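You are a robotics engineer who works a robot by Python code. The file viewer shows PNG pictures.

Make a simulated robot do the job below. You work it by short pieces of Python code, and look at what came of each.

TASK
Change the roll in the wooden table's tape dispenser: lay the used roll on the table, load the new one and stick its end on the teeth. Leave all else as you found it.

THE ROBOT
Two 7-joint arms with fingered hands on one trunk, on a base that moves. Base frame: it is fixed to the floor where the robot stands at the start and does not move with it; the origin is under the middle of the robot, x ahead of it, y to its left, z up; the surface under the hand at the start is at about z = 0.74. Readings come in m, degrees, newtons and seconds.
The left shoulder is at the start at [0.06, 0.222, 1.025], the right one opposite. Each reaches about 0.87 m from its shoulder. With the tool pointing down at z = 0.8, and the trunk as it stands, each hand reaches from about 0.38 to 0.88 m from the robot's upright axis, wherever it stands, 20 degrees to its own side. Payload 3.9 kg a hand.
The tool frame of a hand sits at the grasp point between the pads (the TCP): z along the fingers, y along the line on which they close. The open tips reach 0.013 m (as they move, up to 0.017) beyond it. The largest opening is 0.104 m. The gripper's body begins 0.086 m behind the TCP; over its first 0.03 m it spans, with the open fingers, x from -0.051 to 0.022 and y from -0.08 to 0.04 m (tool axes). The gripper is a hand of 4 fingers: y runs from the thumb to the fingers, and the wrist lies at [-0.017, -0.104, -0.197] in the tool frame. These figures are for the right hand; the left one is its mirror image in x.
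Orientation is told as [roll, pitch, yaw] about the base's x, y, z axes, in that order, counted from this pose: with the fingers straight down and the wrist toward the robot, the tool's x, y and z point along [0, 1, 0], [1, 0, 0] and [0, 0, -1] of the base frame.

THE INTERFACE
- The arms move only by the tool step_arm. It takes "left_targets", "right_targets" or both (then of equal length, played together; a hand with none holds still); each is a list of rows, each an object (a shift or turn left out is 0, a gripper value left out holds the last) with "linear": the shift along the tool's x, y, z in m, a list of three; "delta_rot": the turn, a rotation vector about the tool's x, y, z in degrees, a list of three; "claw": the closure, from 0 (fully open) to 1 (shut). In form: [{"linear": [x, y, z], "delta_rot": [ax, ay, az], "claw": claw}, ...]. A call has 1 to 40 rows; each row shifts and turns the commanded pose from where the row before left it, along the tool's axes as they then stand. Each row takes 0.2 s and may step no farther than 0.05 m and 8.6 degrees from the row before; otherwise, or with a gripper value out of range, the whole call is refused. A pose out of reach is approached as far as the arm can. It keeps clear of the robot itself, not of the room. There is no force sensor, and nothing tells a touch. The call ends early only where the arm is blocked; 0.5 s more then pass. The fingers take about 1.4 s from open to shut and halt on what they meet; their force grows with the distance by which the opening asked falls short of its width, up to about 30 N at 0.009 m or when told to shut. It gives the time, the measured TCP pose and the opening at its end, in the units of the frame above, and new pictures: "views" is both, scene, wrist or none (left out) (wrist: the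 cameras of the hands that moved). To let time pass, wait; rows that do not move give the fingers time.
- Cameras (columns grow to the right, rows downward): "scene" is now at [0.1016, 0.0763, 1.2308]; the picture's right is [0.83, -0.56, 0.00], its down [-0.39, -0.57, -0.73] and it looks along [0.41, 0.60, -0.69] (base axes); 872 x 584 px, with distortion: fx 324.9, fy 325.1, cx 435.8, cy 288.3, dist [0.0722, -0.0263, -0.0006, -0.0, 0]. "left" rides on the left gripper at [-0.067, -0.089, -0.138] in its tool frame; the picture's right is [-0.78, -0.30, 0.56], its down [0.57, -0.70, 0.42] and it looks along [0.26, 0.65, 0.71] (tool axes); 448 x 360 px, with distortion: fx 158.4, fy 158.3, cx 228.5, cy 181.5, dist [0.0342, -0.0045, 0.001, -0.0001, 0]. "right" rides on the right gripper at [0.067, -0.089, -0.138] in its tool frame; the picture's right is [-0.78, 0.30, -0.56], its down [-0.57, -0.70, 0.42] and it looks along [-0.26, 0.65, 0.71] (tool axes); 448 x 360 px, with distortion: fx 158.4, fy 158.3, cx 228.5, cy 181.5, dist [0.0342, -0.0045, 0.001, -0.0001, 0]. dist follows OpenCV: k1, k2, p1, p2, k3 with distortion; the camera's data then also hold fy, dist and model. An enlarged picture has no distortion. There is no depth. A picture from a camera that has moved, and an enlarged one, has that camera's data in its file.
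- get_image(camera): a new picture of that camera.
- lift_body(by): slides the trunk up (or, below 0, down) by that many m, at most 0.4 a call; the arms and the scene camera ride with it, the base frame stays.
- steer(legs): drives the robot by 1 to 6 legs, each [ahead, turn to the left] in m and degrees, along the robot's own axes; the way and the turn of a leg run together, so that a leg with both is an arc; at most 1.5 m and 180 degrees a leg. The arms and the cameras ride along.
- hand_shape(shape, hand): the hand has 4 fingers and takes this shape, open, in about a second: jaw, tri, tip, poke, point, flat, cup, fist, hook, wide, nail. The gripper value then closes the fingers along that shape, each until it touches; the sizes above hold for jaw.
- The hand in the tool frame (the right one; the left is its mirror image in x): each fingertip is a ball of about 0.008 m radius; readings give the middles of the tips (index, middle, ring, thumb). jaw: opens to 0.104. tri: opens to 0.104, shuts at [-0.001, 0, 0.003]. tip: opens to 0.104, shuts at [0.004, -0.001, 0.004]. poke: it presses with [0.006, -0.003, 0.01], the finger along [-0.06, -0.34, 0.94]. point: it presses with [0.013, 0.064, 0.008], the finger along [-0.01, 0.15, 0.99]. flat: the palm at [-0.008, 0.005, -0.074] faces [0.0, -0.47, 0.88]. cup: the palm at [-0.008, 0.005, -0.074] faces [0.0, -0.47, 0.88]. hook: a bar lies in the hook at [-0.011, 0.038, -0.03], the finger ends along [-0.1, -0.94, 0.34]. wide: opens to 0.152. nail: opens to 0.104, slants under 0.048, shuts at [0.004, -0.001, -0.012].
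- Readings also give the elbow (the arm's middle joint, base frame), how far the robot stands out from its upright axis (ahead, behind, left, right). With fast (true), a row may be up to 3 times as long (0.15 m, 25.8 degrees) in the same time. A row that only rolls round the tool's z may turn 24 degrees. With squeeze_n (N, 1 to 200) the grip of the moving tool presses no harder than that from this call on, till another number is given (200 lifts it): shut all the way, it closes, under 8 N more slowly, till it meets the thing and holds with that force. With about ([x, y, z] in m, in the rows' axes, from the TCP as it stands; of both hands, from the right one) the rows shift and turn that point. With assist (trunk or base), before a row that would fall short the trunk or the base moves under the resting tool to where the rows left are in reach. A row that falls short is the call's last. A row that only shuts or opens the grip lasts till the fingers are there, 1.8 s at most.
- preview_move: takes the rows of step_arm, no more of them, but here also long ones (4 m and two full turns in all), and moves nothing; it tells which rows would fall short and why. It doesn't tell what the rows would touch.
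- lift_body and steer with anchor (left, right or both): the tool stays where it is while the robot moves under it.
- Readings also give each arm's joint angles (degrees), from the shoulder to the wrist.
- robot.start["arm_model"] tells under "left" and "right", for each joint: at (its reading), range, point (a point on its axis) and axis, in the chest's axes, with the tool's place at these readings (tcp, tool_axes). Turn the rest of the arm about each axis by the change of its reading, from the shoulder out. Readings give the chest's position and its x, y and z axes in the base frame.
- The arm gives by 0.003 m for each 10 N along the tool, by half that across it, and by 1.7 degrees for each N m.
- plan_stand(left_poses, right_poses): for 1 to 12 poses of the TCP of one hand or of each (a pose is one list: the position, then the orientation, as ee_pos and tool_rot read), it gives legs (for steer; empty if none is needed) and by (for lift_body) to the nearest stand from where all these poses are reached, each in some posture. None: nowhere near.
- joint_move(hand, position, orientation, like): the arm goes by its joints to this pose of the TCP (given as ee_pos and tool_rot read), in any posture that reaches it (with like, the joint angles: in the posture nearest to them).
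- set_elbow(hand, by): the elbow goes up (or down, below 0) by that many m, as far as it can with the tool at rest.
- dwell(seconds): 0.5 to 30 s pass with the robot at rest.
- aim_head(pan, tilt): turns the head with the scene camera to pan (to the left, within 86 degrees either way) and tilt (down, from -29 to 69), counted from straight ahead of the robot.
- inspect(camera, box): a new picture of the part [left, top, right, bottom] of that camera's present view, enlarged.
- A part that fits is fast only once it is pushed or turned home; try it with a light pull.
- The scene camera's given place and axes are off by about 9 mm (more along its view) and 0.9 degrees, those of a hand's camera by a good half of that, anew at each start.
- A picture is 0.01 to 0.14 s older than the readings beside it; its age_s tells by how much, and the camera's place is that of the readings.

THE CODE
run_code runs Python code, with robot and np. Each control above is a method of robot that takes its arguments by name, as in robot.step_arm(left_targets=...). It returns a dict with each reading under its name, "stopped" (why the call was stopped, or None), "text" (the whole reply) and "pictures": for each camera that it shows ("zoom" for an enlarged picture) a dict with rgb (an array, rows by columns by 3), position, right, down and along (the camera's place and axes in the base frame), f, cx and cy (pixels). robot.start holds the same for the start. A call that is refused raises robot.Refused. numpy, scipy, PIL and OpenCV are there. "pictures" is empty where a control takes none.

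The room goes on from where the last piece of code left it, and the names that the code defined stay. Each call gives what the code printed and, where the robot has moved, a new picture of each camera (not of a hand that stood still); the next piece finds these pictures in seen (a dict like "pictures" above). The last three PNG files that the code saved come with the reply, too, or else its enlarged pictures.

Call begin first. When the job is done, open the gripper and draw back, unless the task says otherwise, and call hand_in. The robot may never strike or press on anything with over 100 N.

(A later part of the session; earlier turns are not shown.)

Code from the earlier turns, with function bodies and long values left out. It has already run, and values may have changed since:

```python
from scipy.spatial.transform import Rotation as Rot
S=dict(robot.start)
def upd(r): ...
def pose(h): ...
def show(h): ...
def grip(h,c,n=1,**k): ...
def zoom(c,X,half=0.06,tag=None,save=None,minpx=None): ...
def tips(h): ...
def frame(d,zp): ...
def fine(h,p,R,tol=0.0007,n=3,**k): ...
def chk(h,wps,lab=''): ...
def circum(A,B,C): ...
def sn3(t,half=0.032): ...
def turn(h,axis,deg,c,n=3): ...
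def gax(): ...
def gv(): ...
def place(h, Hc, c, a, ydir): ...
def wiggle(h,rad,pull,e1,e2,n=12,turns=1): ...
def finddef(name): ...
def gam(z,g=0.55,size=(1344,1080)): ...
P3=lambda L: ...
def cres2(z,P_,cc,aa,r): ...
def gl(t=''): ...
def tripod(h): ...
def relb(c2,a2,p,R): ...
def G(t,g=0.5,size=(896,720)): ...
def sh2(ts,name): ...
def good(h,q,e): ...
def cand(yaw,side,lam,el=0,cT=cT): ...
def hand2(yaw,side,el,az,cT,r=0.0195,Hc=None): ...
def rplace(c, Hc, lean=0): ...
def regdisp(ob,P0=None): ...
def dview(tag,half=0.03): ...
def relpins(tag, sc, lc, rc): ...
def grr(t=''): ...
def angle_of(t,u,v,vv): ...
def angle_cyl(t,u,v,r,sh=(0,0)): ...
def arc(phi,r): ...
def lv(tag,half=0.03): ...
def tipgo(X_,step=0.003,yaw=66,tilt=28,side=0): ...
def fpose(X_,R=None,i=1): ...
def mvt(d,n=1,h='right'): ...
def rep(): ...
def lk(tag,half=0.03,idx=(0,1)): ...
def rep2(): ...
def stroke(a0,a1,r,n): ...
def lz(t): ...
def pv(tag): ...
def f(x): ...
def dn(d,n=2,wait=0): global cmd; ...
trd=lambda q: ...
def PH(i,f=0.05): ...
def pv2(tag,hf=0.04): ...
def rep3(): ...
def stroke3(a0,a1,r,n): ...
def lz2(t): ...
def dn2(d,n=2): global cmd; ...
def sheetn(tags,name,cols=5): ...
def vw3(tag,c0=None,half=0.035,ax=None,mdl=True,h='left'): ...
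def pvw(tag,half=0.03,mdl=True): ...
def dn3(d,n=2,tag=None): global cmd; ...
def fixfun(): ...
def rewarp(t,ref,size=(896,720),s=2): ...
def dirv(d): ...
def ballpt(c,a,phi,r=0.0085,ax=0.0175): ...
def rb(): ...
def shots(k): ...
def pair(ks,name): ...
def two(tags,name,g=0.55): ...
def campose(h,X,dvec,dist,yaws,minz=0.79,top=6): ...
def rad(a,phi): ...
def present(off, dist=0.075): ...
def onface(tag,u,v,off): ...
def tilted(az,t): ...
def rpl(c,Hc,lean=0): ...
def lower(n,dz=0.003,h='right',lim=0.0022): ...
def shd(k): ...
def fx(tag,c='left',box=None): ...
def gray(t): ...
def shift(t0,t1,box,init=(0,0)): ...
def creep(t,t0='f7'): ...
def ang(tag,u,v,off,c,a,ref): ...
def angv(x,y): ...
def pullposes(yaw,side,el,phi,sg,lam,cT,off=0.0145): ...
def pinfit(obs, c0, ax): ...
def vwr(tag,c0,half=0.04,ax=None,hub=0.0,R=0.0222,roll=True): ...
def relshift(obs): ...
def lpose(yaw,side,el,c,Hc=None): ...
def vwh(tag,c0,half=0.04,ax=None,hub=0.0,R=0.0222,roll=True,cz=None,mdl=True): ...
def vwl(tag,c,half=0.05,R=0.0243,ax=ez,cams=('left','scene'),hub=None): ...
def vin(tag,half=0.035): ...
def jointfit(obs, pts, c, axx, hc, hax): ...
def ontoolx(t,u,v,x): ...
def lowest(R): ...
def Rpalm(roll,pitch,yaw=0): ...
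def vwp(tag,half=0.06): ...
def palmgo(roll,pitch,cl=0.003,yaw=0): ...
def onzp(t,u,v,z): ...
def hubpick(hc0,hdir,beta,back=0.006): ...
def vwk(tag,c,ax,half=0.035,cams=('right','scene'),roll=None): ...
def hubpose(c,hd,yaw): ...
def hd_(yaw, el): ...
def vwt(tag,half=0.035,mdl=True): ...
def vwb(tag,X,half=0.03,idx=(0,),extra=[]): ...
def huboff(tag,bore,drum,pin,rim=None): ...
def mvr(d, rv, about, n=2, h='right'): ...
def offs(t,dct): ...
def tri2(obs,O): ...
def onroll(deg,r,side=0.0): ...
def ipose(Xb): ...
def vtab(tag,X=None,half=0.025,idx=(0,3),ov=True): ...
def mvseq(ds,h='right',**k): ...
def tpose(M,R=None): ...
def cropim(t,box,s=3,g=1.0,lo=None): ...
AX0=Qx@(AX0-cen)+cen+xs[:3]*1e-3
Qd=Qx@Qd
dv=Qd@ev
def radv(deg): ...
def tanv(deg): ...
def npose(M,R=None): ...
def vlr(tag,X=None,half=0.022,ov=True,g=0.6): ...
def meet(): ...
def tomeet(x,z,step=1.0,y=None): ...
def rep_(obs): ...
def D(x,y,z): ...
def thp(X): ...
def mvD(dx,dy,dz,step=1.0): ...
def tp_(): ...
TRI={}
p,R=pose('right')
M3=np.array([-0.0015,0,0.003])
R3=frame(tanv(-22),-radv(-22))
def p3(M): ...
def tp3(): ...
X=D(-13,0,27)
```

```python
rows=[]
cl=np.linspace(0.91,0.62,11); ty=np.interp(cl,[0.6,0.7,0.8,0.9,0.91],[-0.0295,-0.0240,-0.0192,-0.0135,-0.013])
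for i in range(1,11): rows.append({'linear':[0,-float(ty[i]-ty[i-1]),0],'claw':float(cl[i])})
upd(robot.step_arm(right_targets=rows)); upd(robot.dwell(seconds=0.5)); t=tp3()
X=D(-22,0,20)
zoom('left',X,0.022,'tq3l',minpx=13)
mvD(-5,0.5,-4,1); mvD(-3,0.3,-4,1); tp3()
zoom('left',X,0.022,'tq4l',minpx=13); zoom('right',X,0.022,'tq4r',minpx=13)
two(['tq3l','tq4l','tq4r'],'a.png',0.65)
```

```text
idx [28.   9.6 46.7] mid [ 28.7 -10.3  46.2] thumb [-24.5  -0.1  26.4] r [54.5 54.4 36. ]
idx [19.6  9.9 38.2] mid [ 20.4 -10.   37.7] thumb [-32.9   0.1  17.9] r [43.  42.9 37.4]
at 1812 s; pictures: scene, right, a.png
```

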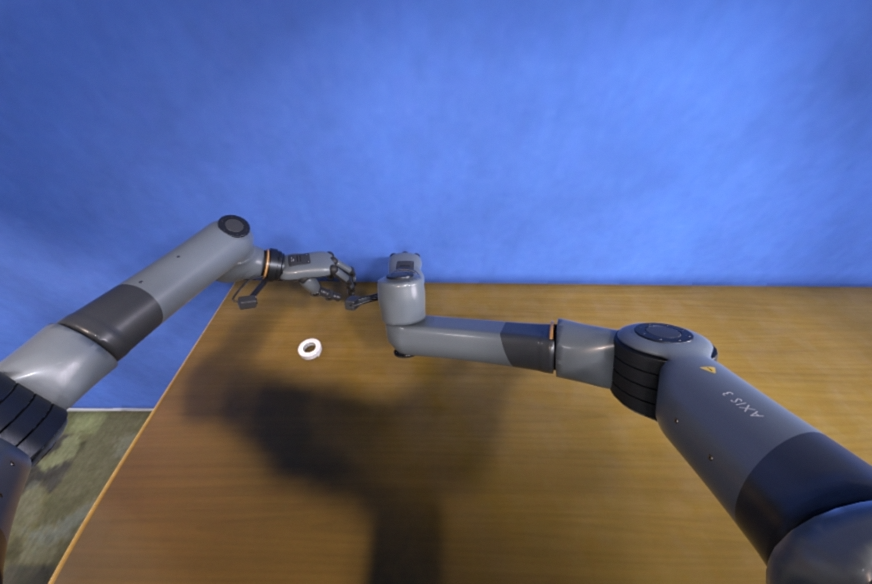

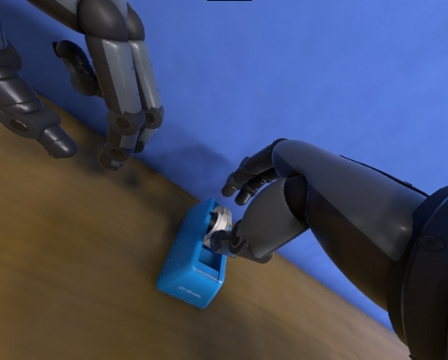

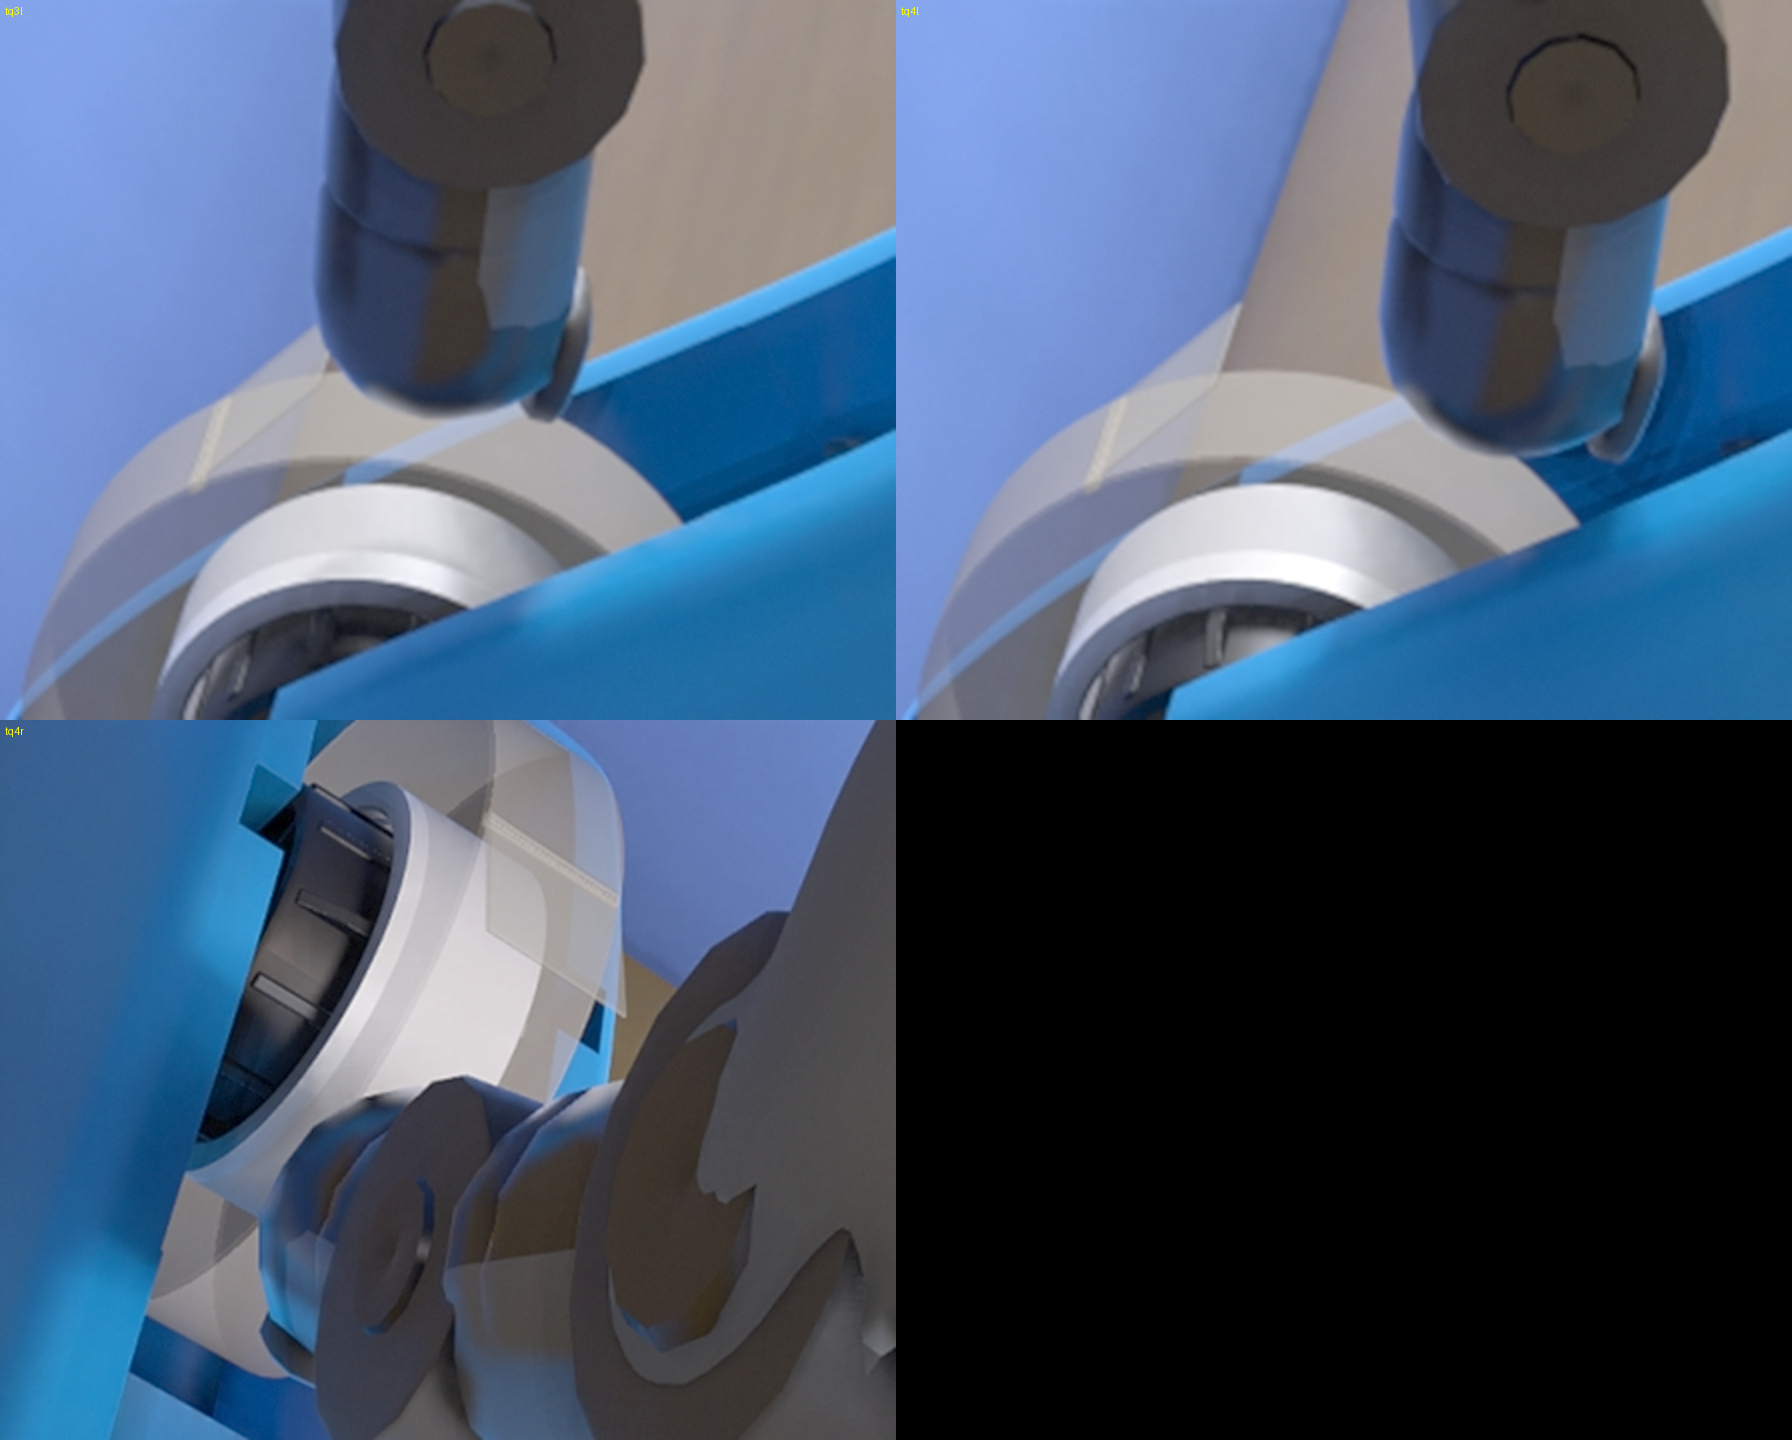

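```python
def arcth(a0,a1,r_,n,v=None):
    t=(np.array(tips('right'))[3]-AX0)@Qd*1e3
    P_=[t]+[np.array([r_*np.sin(np.radians(a_)),t[1] if v is None else v,r_*np.cos(np.radians(a_))]) for a_ in np.linspace(a0,a1,n)]
    ds=[]
    for d in np.diff(P_,axis=0):
        k=max(1,int(np.ceil(np.linalg.norm(d)/1.3))); ds+=[Qd@d*1e-3/k]*k
    mvseq(ds); return tp3()
X=D(-16,0,24)
arcth(-52,-43,33.6,4,v=-1.5); zoom('left',X,0.02,'tq5l',minpx=13)
arcth(-41,-34,33.4,4); zoom('left',X,0.02,'tq6l',minpx=13); zoom('right',X,0.02,'tq6r',minpx=13)
two(['tq5l','tq6l','tq6r'],'a.png',0.65)
```

```text
idx [28.6  8.1 44.1] mid [ 29.3 -11.8  43.6] thumb [-23.9  -1.6  23.8] r [52.6 52.6 33.7]
idx [34.4  7.8 48.6] mid [ 35.2 -12.1  48.1] thumb [-18.1  -1.9  28.3] r [59.6 59.6 33.6]
at 1816 s; pictures: scene, right, a.png
```

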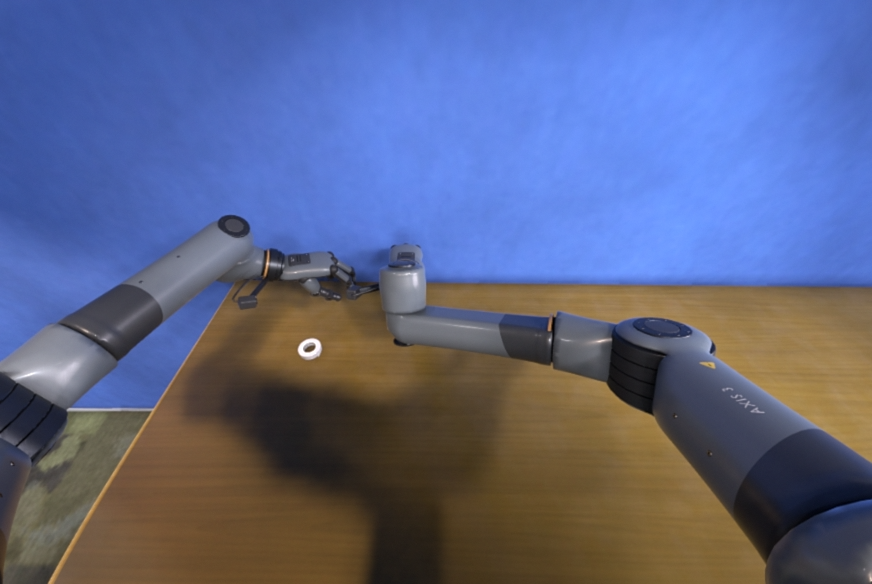

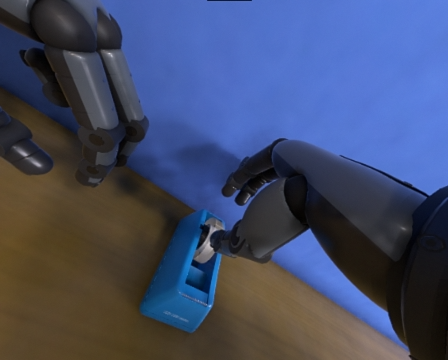

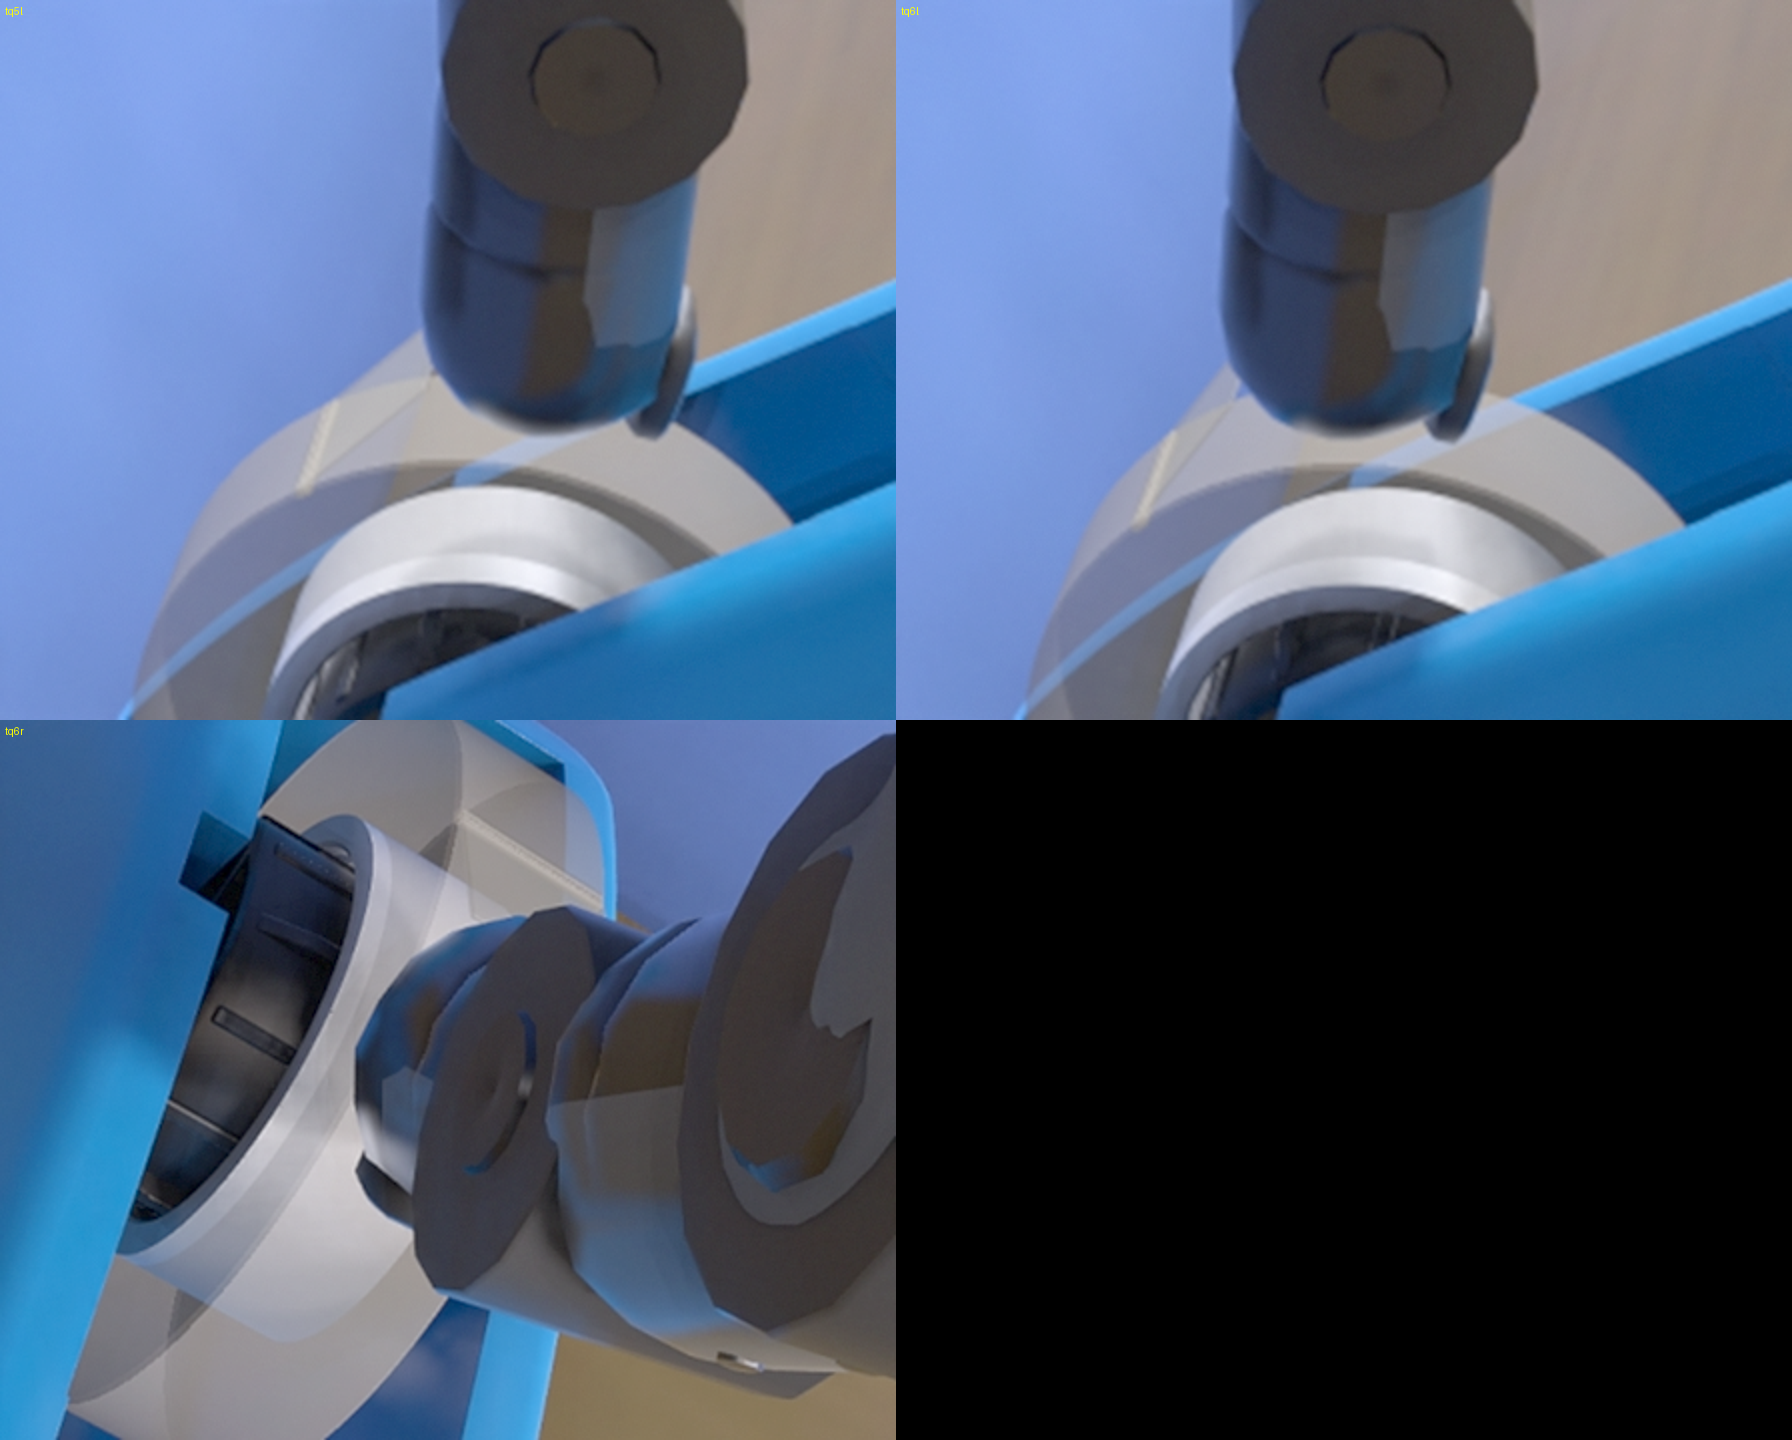

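```python
arcth(-36,-50,34.5,6); zoom('left',X,0.02,'tq7l',minpx=13); zoom('right',X,0.02,'tq7r',minpx=13)
two(['tq7l','tq7r'],'a.png',0.65)
```

```text
idx [26.3  6.8 42.8] mid [ 27.  -13.1  42.3] thumb [-26.2  -2.9  22.5] r [50.2 50.2 34.6]
at 1819 s; pictures: scene, right, a.png
```

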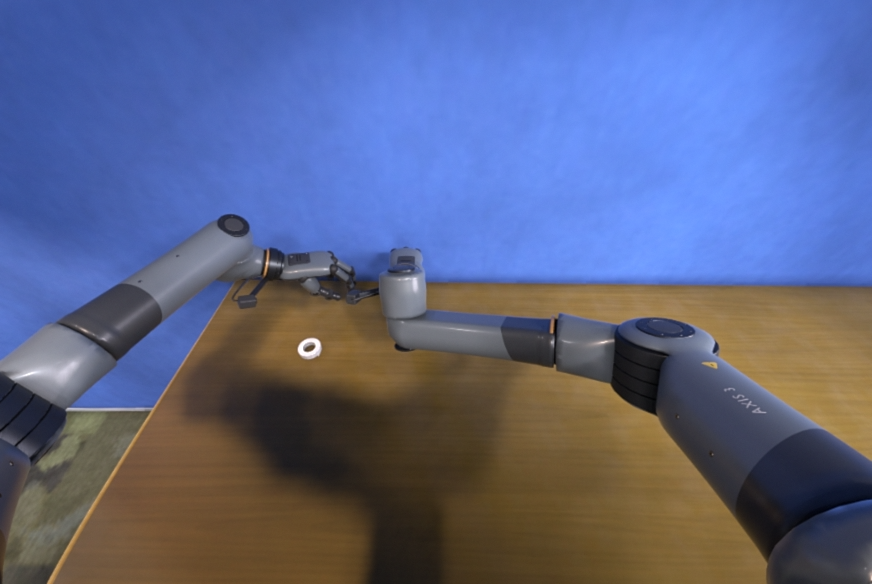

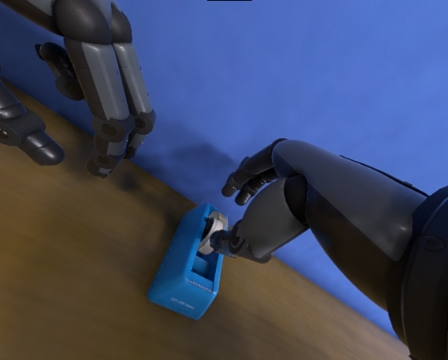

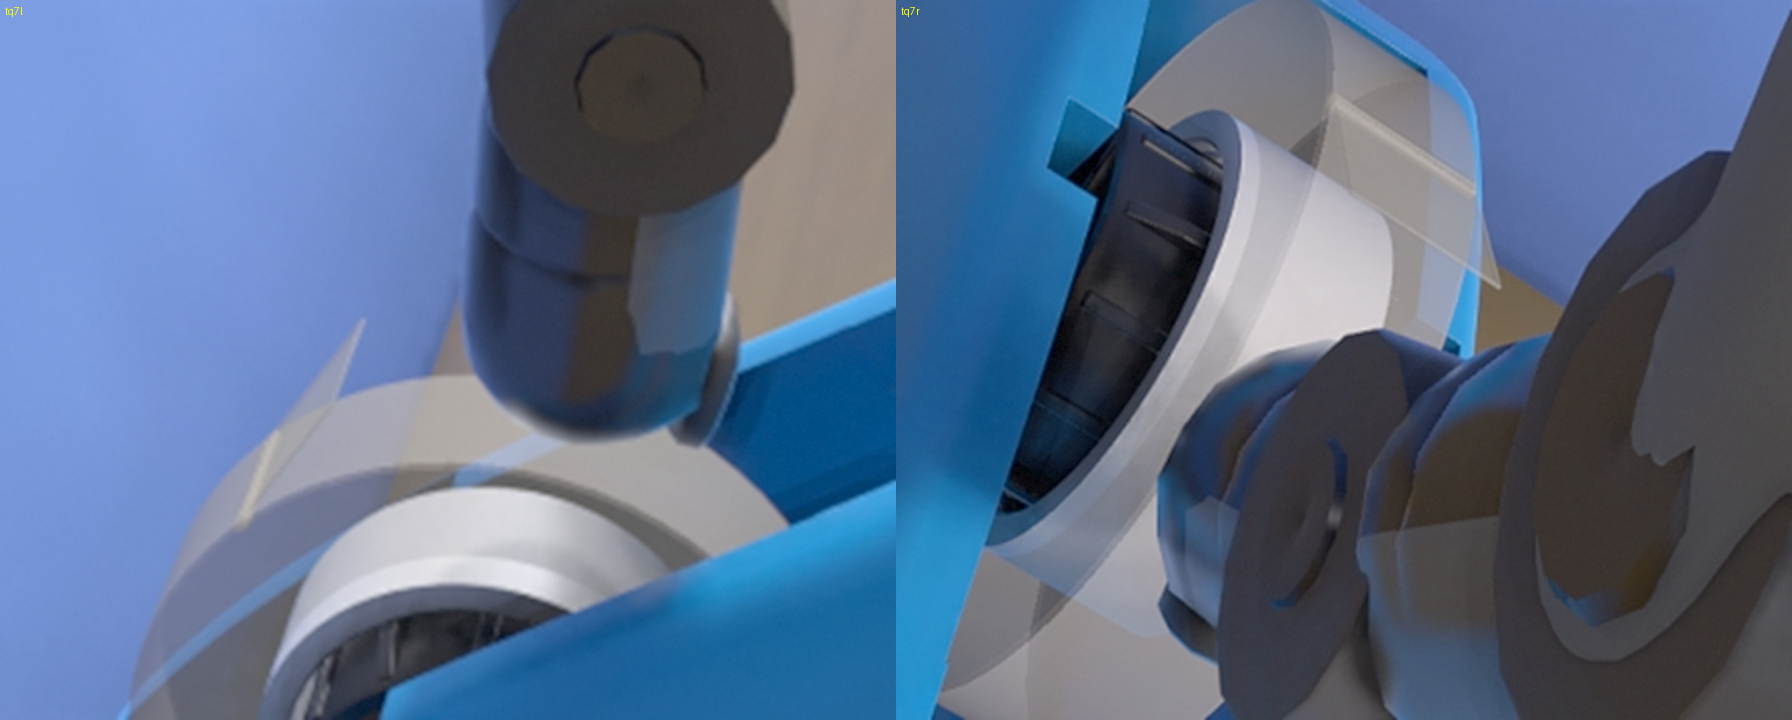

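```python
O={'tq7l':np.array(offs('tq7l',dict(SLf=(380,712)))),'tq7r':offs('tq7r',dict(SLb=(174,98),SLf=(150,167)))}
O['tq7l']=np.array([1.0,4.0])
F_=rep_(dict(tipL=[('tq7r',456,192),('tq7l',339,396)],tipR=[('tq7r',605,289),('tq7l',365,318)],rootL=[('tq7r',440,100),('tq7l',242,523)],rootR=[('tq7r',577,192),('tq7l',273,432)]))
mvD(-6,0,6,2); mvD(0,0,6,3)
grip('right',0.8,1,squeeze_n=15); upd(robot.dwell(seconds=0.6)); print(S['right_fingertips'])
def fmid():
    f=np.array(S['right_fingertips']); return (f[0]+f[1])/2
FM=fmid(); print(FM)
VR=-1.7
R3=frame(tanv(-10),-radv(-10))
fine('right',onroll(22,0.042,VR*1e-3)-R3@FM,R3,step=0.005); tp3()
fine('right',onroll(22,0.0335,VR*1e-3)-R3@FM,R3,step=0.003); tp3()
vlr('ts0',X=D(-3,0,27),half=0.032,ov=True,g=0.7)
```

```text
tq7l [[2.1, -1.3]]
tq7r [[-3.3, -4.9], [-4.5, -4.3]]
tipL [-9.7  4.1 28.5] r 30.1 ang -18.7 [0.1 0.1]
tipR [-9.2 -7.1 28.2] r 29.7 ang -18.1 [0. 0.]
rootL [ 2.   3.5 24.1] r 24.2 ang 4.8 [0. 0.]
rootR [ 1.4 -7.  24.7] r 24.7 ang 3.2 [0.2 0.2]
[[0.0074, 0.0172, 0.0042], [-0.0104, 0.0182, 0.0043], [-0.0301, -0.0073, -0.0544], [-0.0005, -0.0189, 0.0025]]
[-0.0015  0.0177  0.0043]
right pos [0.8087 0.1545 0.8165] rpy [ 0.1 -9.9  1.4] gap 0.021 q [63.8, 21.3, -75.4, 79.4, 20.3, -67.9, 82.9] elbow [ 0.4906 -0.1628  1.0165] t 1824.8
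idx [15.5  7.1 39.6] mid [ 16.5 -10.7  39.7] thumb [-20.4  -0.8  35.1] r [42.5 43.  40.6]
right pos [0.8055 0.1554 0.8085] rpy [ -0.4 -10.4   1.4] gap 0.021 q [63.1, 20.9, -76.1, 79.4, 18.7, -68.1, 83.6] elbow [ 0.4894 -0.1644  1.0123] t 1827.1
idx [12.3  8.  31.7] mid [13.3 -9.8 31.9] thumb [-23.5   0.2  26.9] r [34.  34.6 35.7]
at 1827 s; pictures: scene, right, a.png, b.png
```

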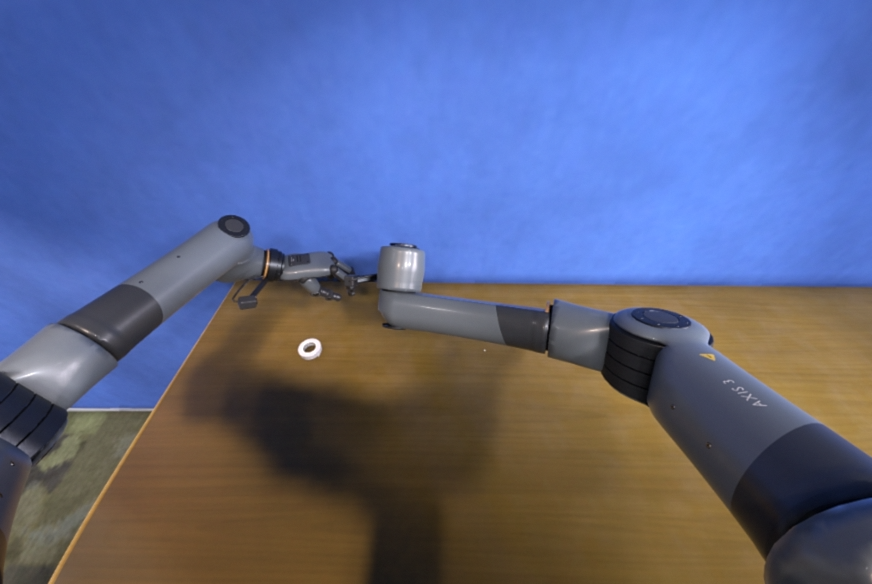

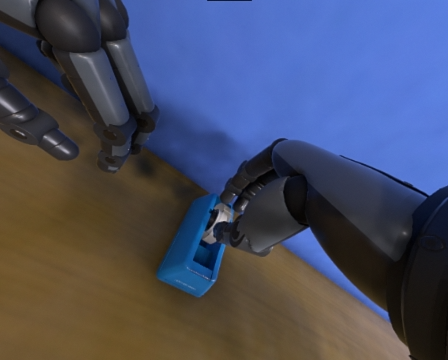

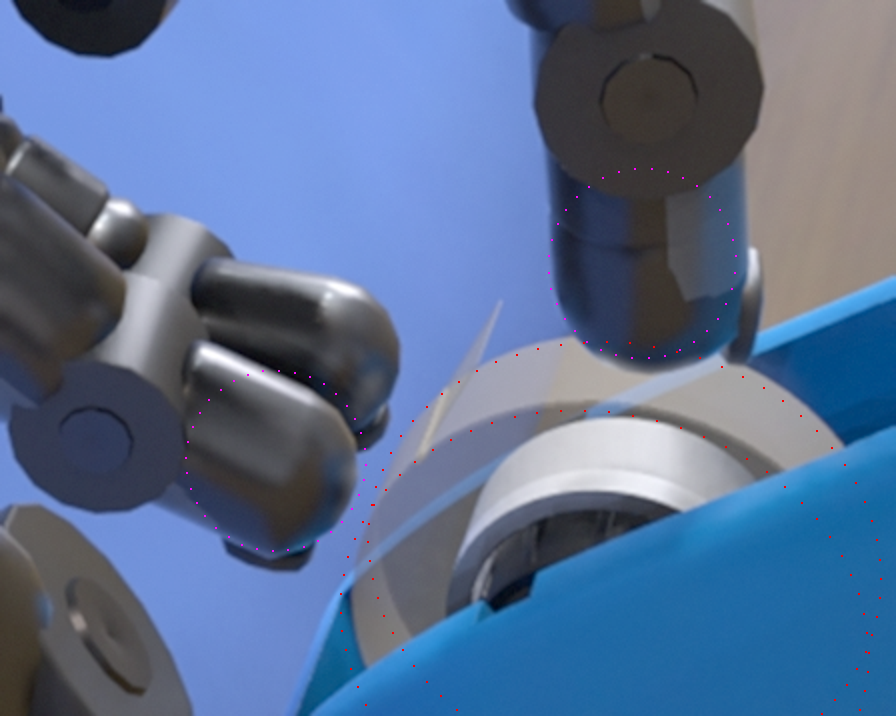

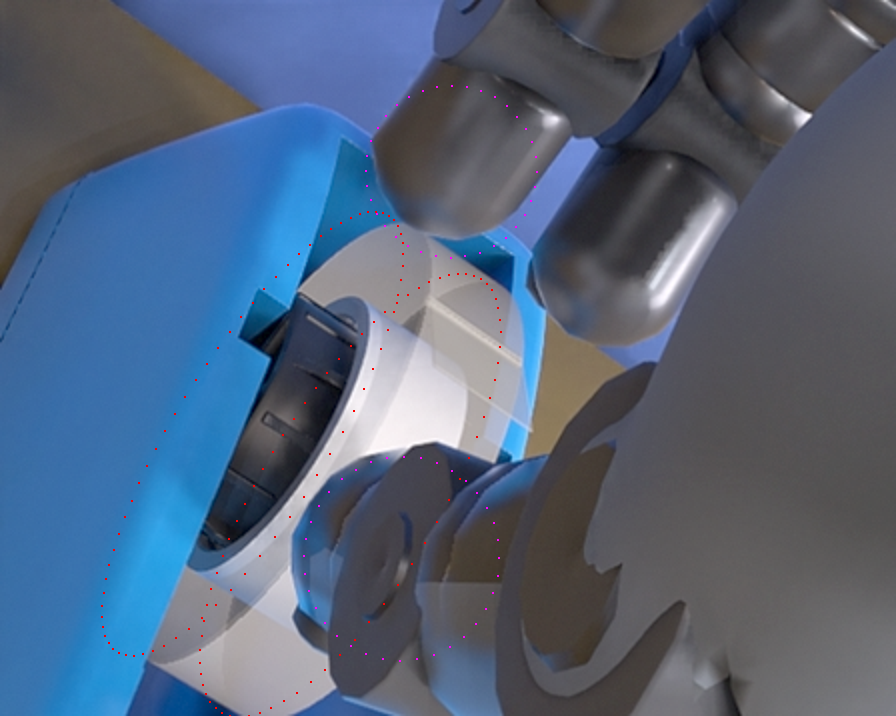

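```python
def pol(a_,r_): return np.array([r_*np.sin(np.radians(a_)),r_*np.cos(np.radians(a_))])
def gpose(F,Th,v=None):
    v=VR if v is None else v
    F=np.array(F,float); Th=np.array(Th,float); d=np.linalg.norm(F-Th); c_=min(1.0,1-(d-16)/104)
    Ft=np.array([-1.5,7.6+(1-c_)*52.5,4.3]); Tt=np.array([-0.5,-8.4-(1-c_)*51.5,2.7]); e_=Ft-Tt
    tau=np.degrees(-np.arctan2(F[1]-Th[1],F[0]-Th[0])-np.arctan2(e_[2],e_[1]))
    R=frame(tanv(tau),-radv(tau)); return D(F[0],v,F[1])-R@Ft*1e-3,R,c_,tau
def grows(states,n=3,**k):
    # pure commanded increments between modelled states
    rows=[]
    for s0,s1 in zip(states[:-1],states[1:]):
        ps=[gpose(np.array(s0[0])*(1-t)+np.array(s1[0])*t,np.array(s0[1])*(1-t)+np.array(s1[1])*t) for t in np.linspace(0,1,n+1)]
        for (p0,R0_,c0_,_),(p1,R1,c1_,_) in zip(ps[:-1],ps[1:]):
            rows.append({'linear':list(map(float,R0_.T@(p1-p0))),'delta_rot':list(map(float,np.degrees(Rot.from_matrix(R0_.T@R1).as_rotvec()))),'claw':float(c1_)})
    return rows
t=tp3(); F0=(t[0]+t[1])[[0,2]]/2; T0=t[2][[0,2]]
print(gpose(F0,T0)[2:], gpose(pol(20,29.8),pol(-31,33.2))[2:],gpose(pol(20,29.8),(-14,33.1))[2:],gpose(pol(17,30.5),(-6.2,32.5))[2:])
p_,R_,_,_=gpose(pol(17,30.5),(-6.2,32.5)); chk('right',[(p_,R_)])
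mvt(-0.0009*dv,1)
sA=(pol(20,29.8),pol(-49,34.2)); sB=(pol(20,29.8),pol(-33,33.3))
upd(robot.step_arm(right_targets=grows([(F0,T0),sA],4))); upd(robot.dwell(seconds=0.5)); tp3()
X=D(-5,0,27); zoom('left',X,0.022,'ts1l',minpx=13); zoom('right',X,0.022,'ts1r',minpx=13)
two(['ts1l','ts1r'],'a.png',0.65)
```

```text
idx [12.3  8.  31.7] mid [13.3 -9.8 31.9] thumb [-23.5   0.2  26.9] r [34.  34.6 35.7]
(np.float64(0.8015338687892861), np.float64(-10.17409214832161)) (np.float64(0.8913917418034331), np.float64(-2.3993590986525892)) (np.float64(0.9161217206079885), np.float64(8.19507678773328)) (1.0, np.float64(6.721733953527576))
 right [ 69.  15. -69.  66.  42. -71.  67.] err 0.0 elb [ 0.5  -0.13  1.03] maxflex 74.0 min|q6| 69.0
idx [10.2  6.7 28.5] mid [ 12.5 -11.9  28.8] thumb [-25.4  -1.2  22.8] r [30.2 31.4 34.2]
at 1830 s; pictures: scene, right, a.png
```

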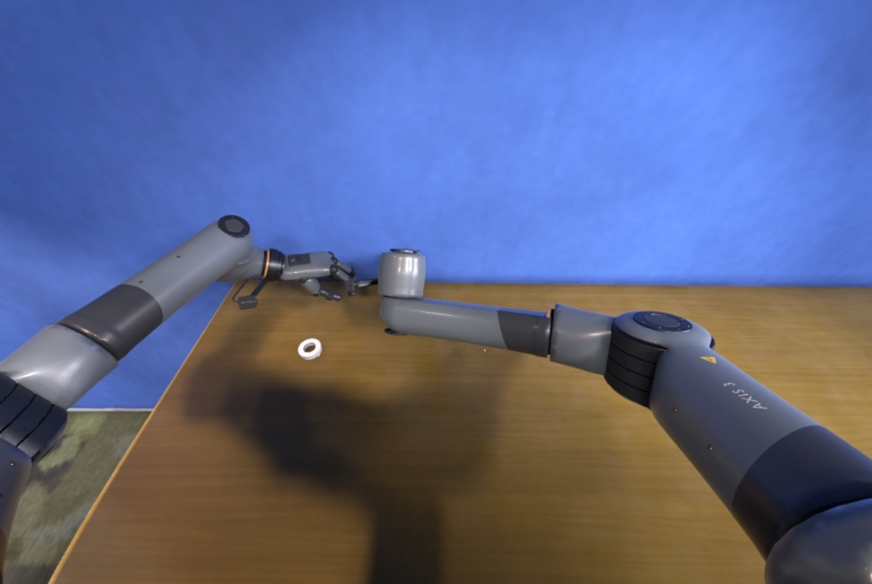

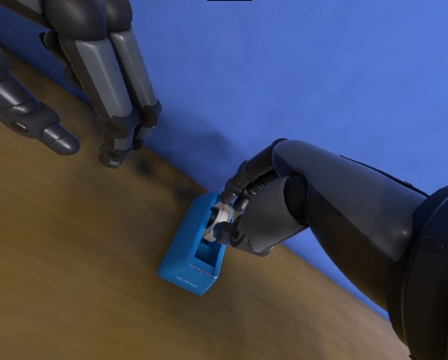

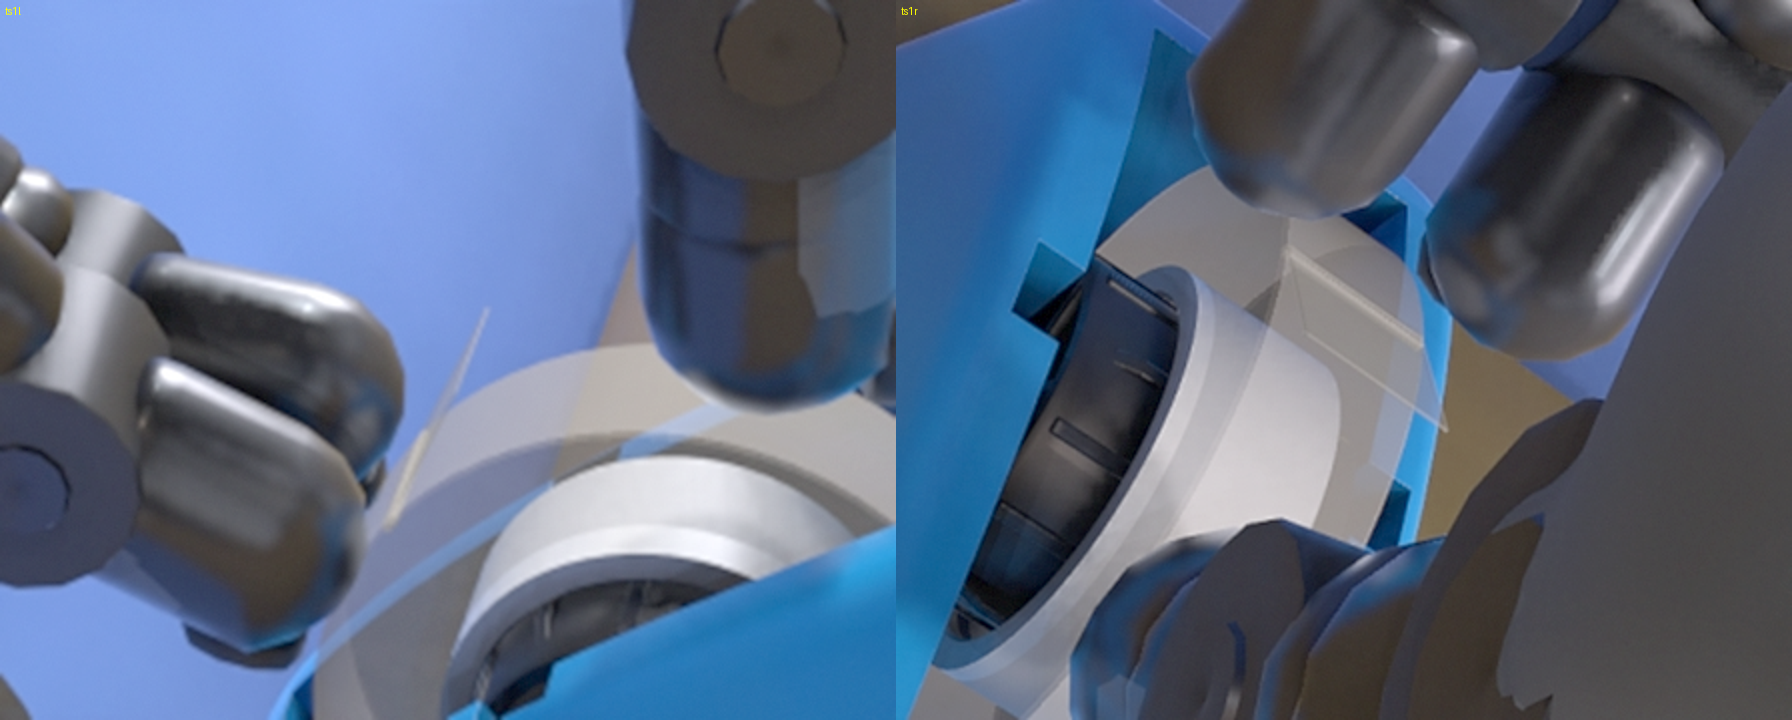

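```python
sA2=(pol(19,28.9),pol(-49,34.2)); sA3=(pol(10,28.9),pol(-57,35.5))
print(gpose(*sA)[2:],gpose(*sA2)[2:],gpose(*sA3)[2:])
rows=grows([sA,sA2,sA3],3)
for r_ in rows: r_.pop('claw')
upd(robot.step_arm(right_targets=rows)); upd(robot.dwell(seconds=0.5)); tp3()
zoom('left',X,0.022,'ts2l',minpx=13); zoom('right',X,0.022,'ts2r',minpx=13)
two(['ts2l','ts2r'],'a.png',0.65)
```

```text
(np.float64(0.8035489109450188), np.float64(-11.302341608239434)) (np.float64(0.8119461872914611), np.float64(-10.478165345517624)) (np.float64(0.807997089645758), np.float64(-17.245423160401725))
idx [ 4.8  8.5 32.5] mid [ 7.  -9.4 33.3] thumb [-30.3   1.3  22.4] r [32.9 34.  37.6]
at 1832 s; pictures: scene, right, a.png
```

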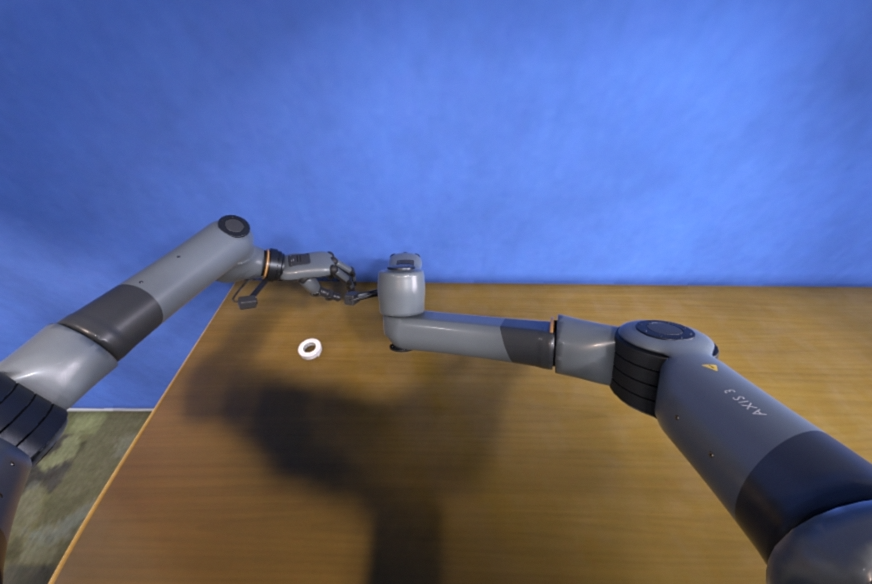

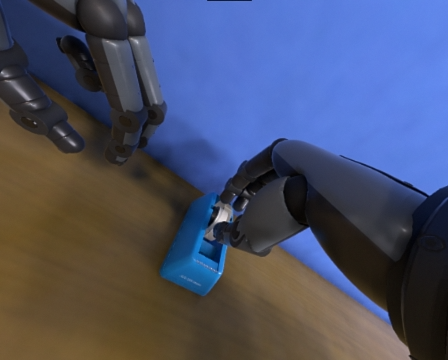

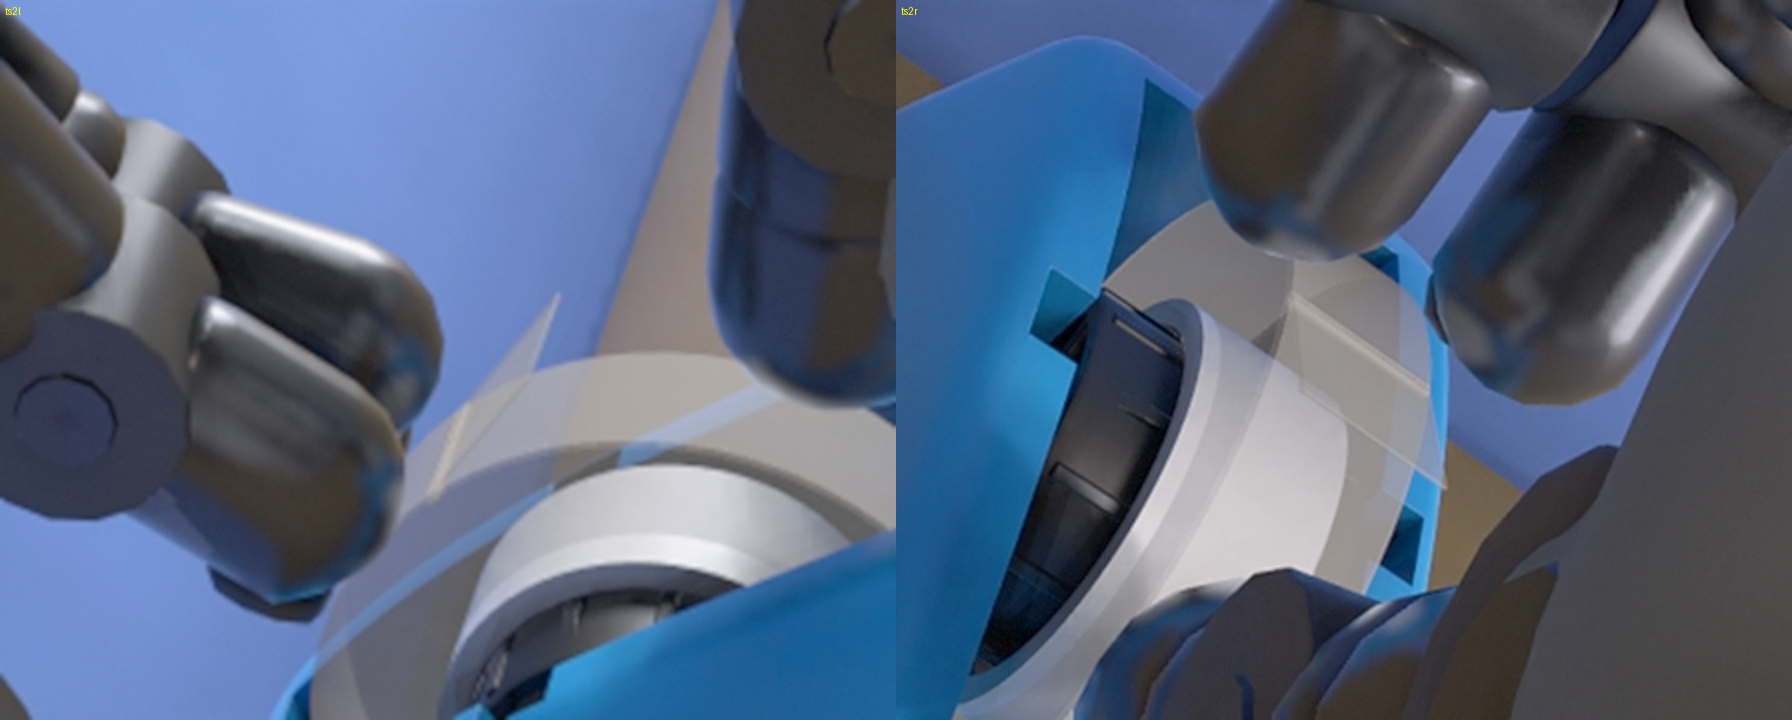

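```python
sB=(pol(11,30.3),np.array([-22.0,24.3]))
print(gpose(*sB)[2:])
upd(robot.step_arm(right_targets=grows([sA3,sB],3))); upd(robot.dwell(seconds=0.6)); tp3(); show('right')
X=D(-7,0,28); zoom('left',X,0.02,'ts3l',minpx=13); zoom('right',X,0.02,'ts3r',minpx=13)
two(['ts3l','ts3r'],'a.png',0.65)
```

```text
(np.float64(0.8816370107782335), np.float64(-14.320456283052513))
idx [ 6.7  6.6 30.8] mid [  6.9 -11.6  31.3] thumb [-20.    0.4  26. ] r [31.5 32.1 32.8]
right pos [0.8023 0.1537 0.806 ] rpy [ -0.3 -14.6   1.5] gap 0.0192 q [61.1, 21.5, -77.2, 81.0, 12.1, -67.8, 87.2] elbow [ 0.4855 -0.1705  1.0027] t 1833.8
at 1834 s; pictures: scene, right, a.png
```

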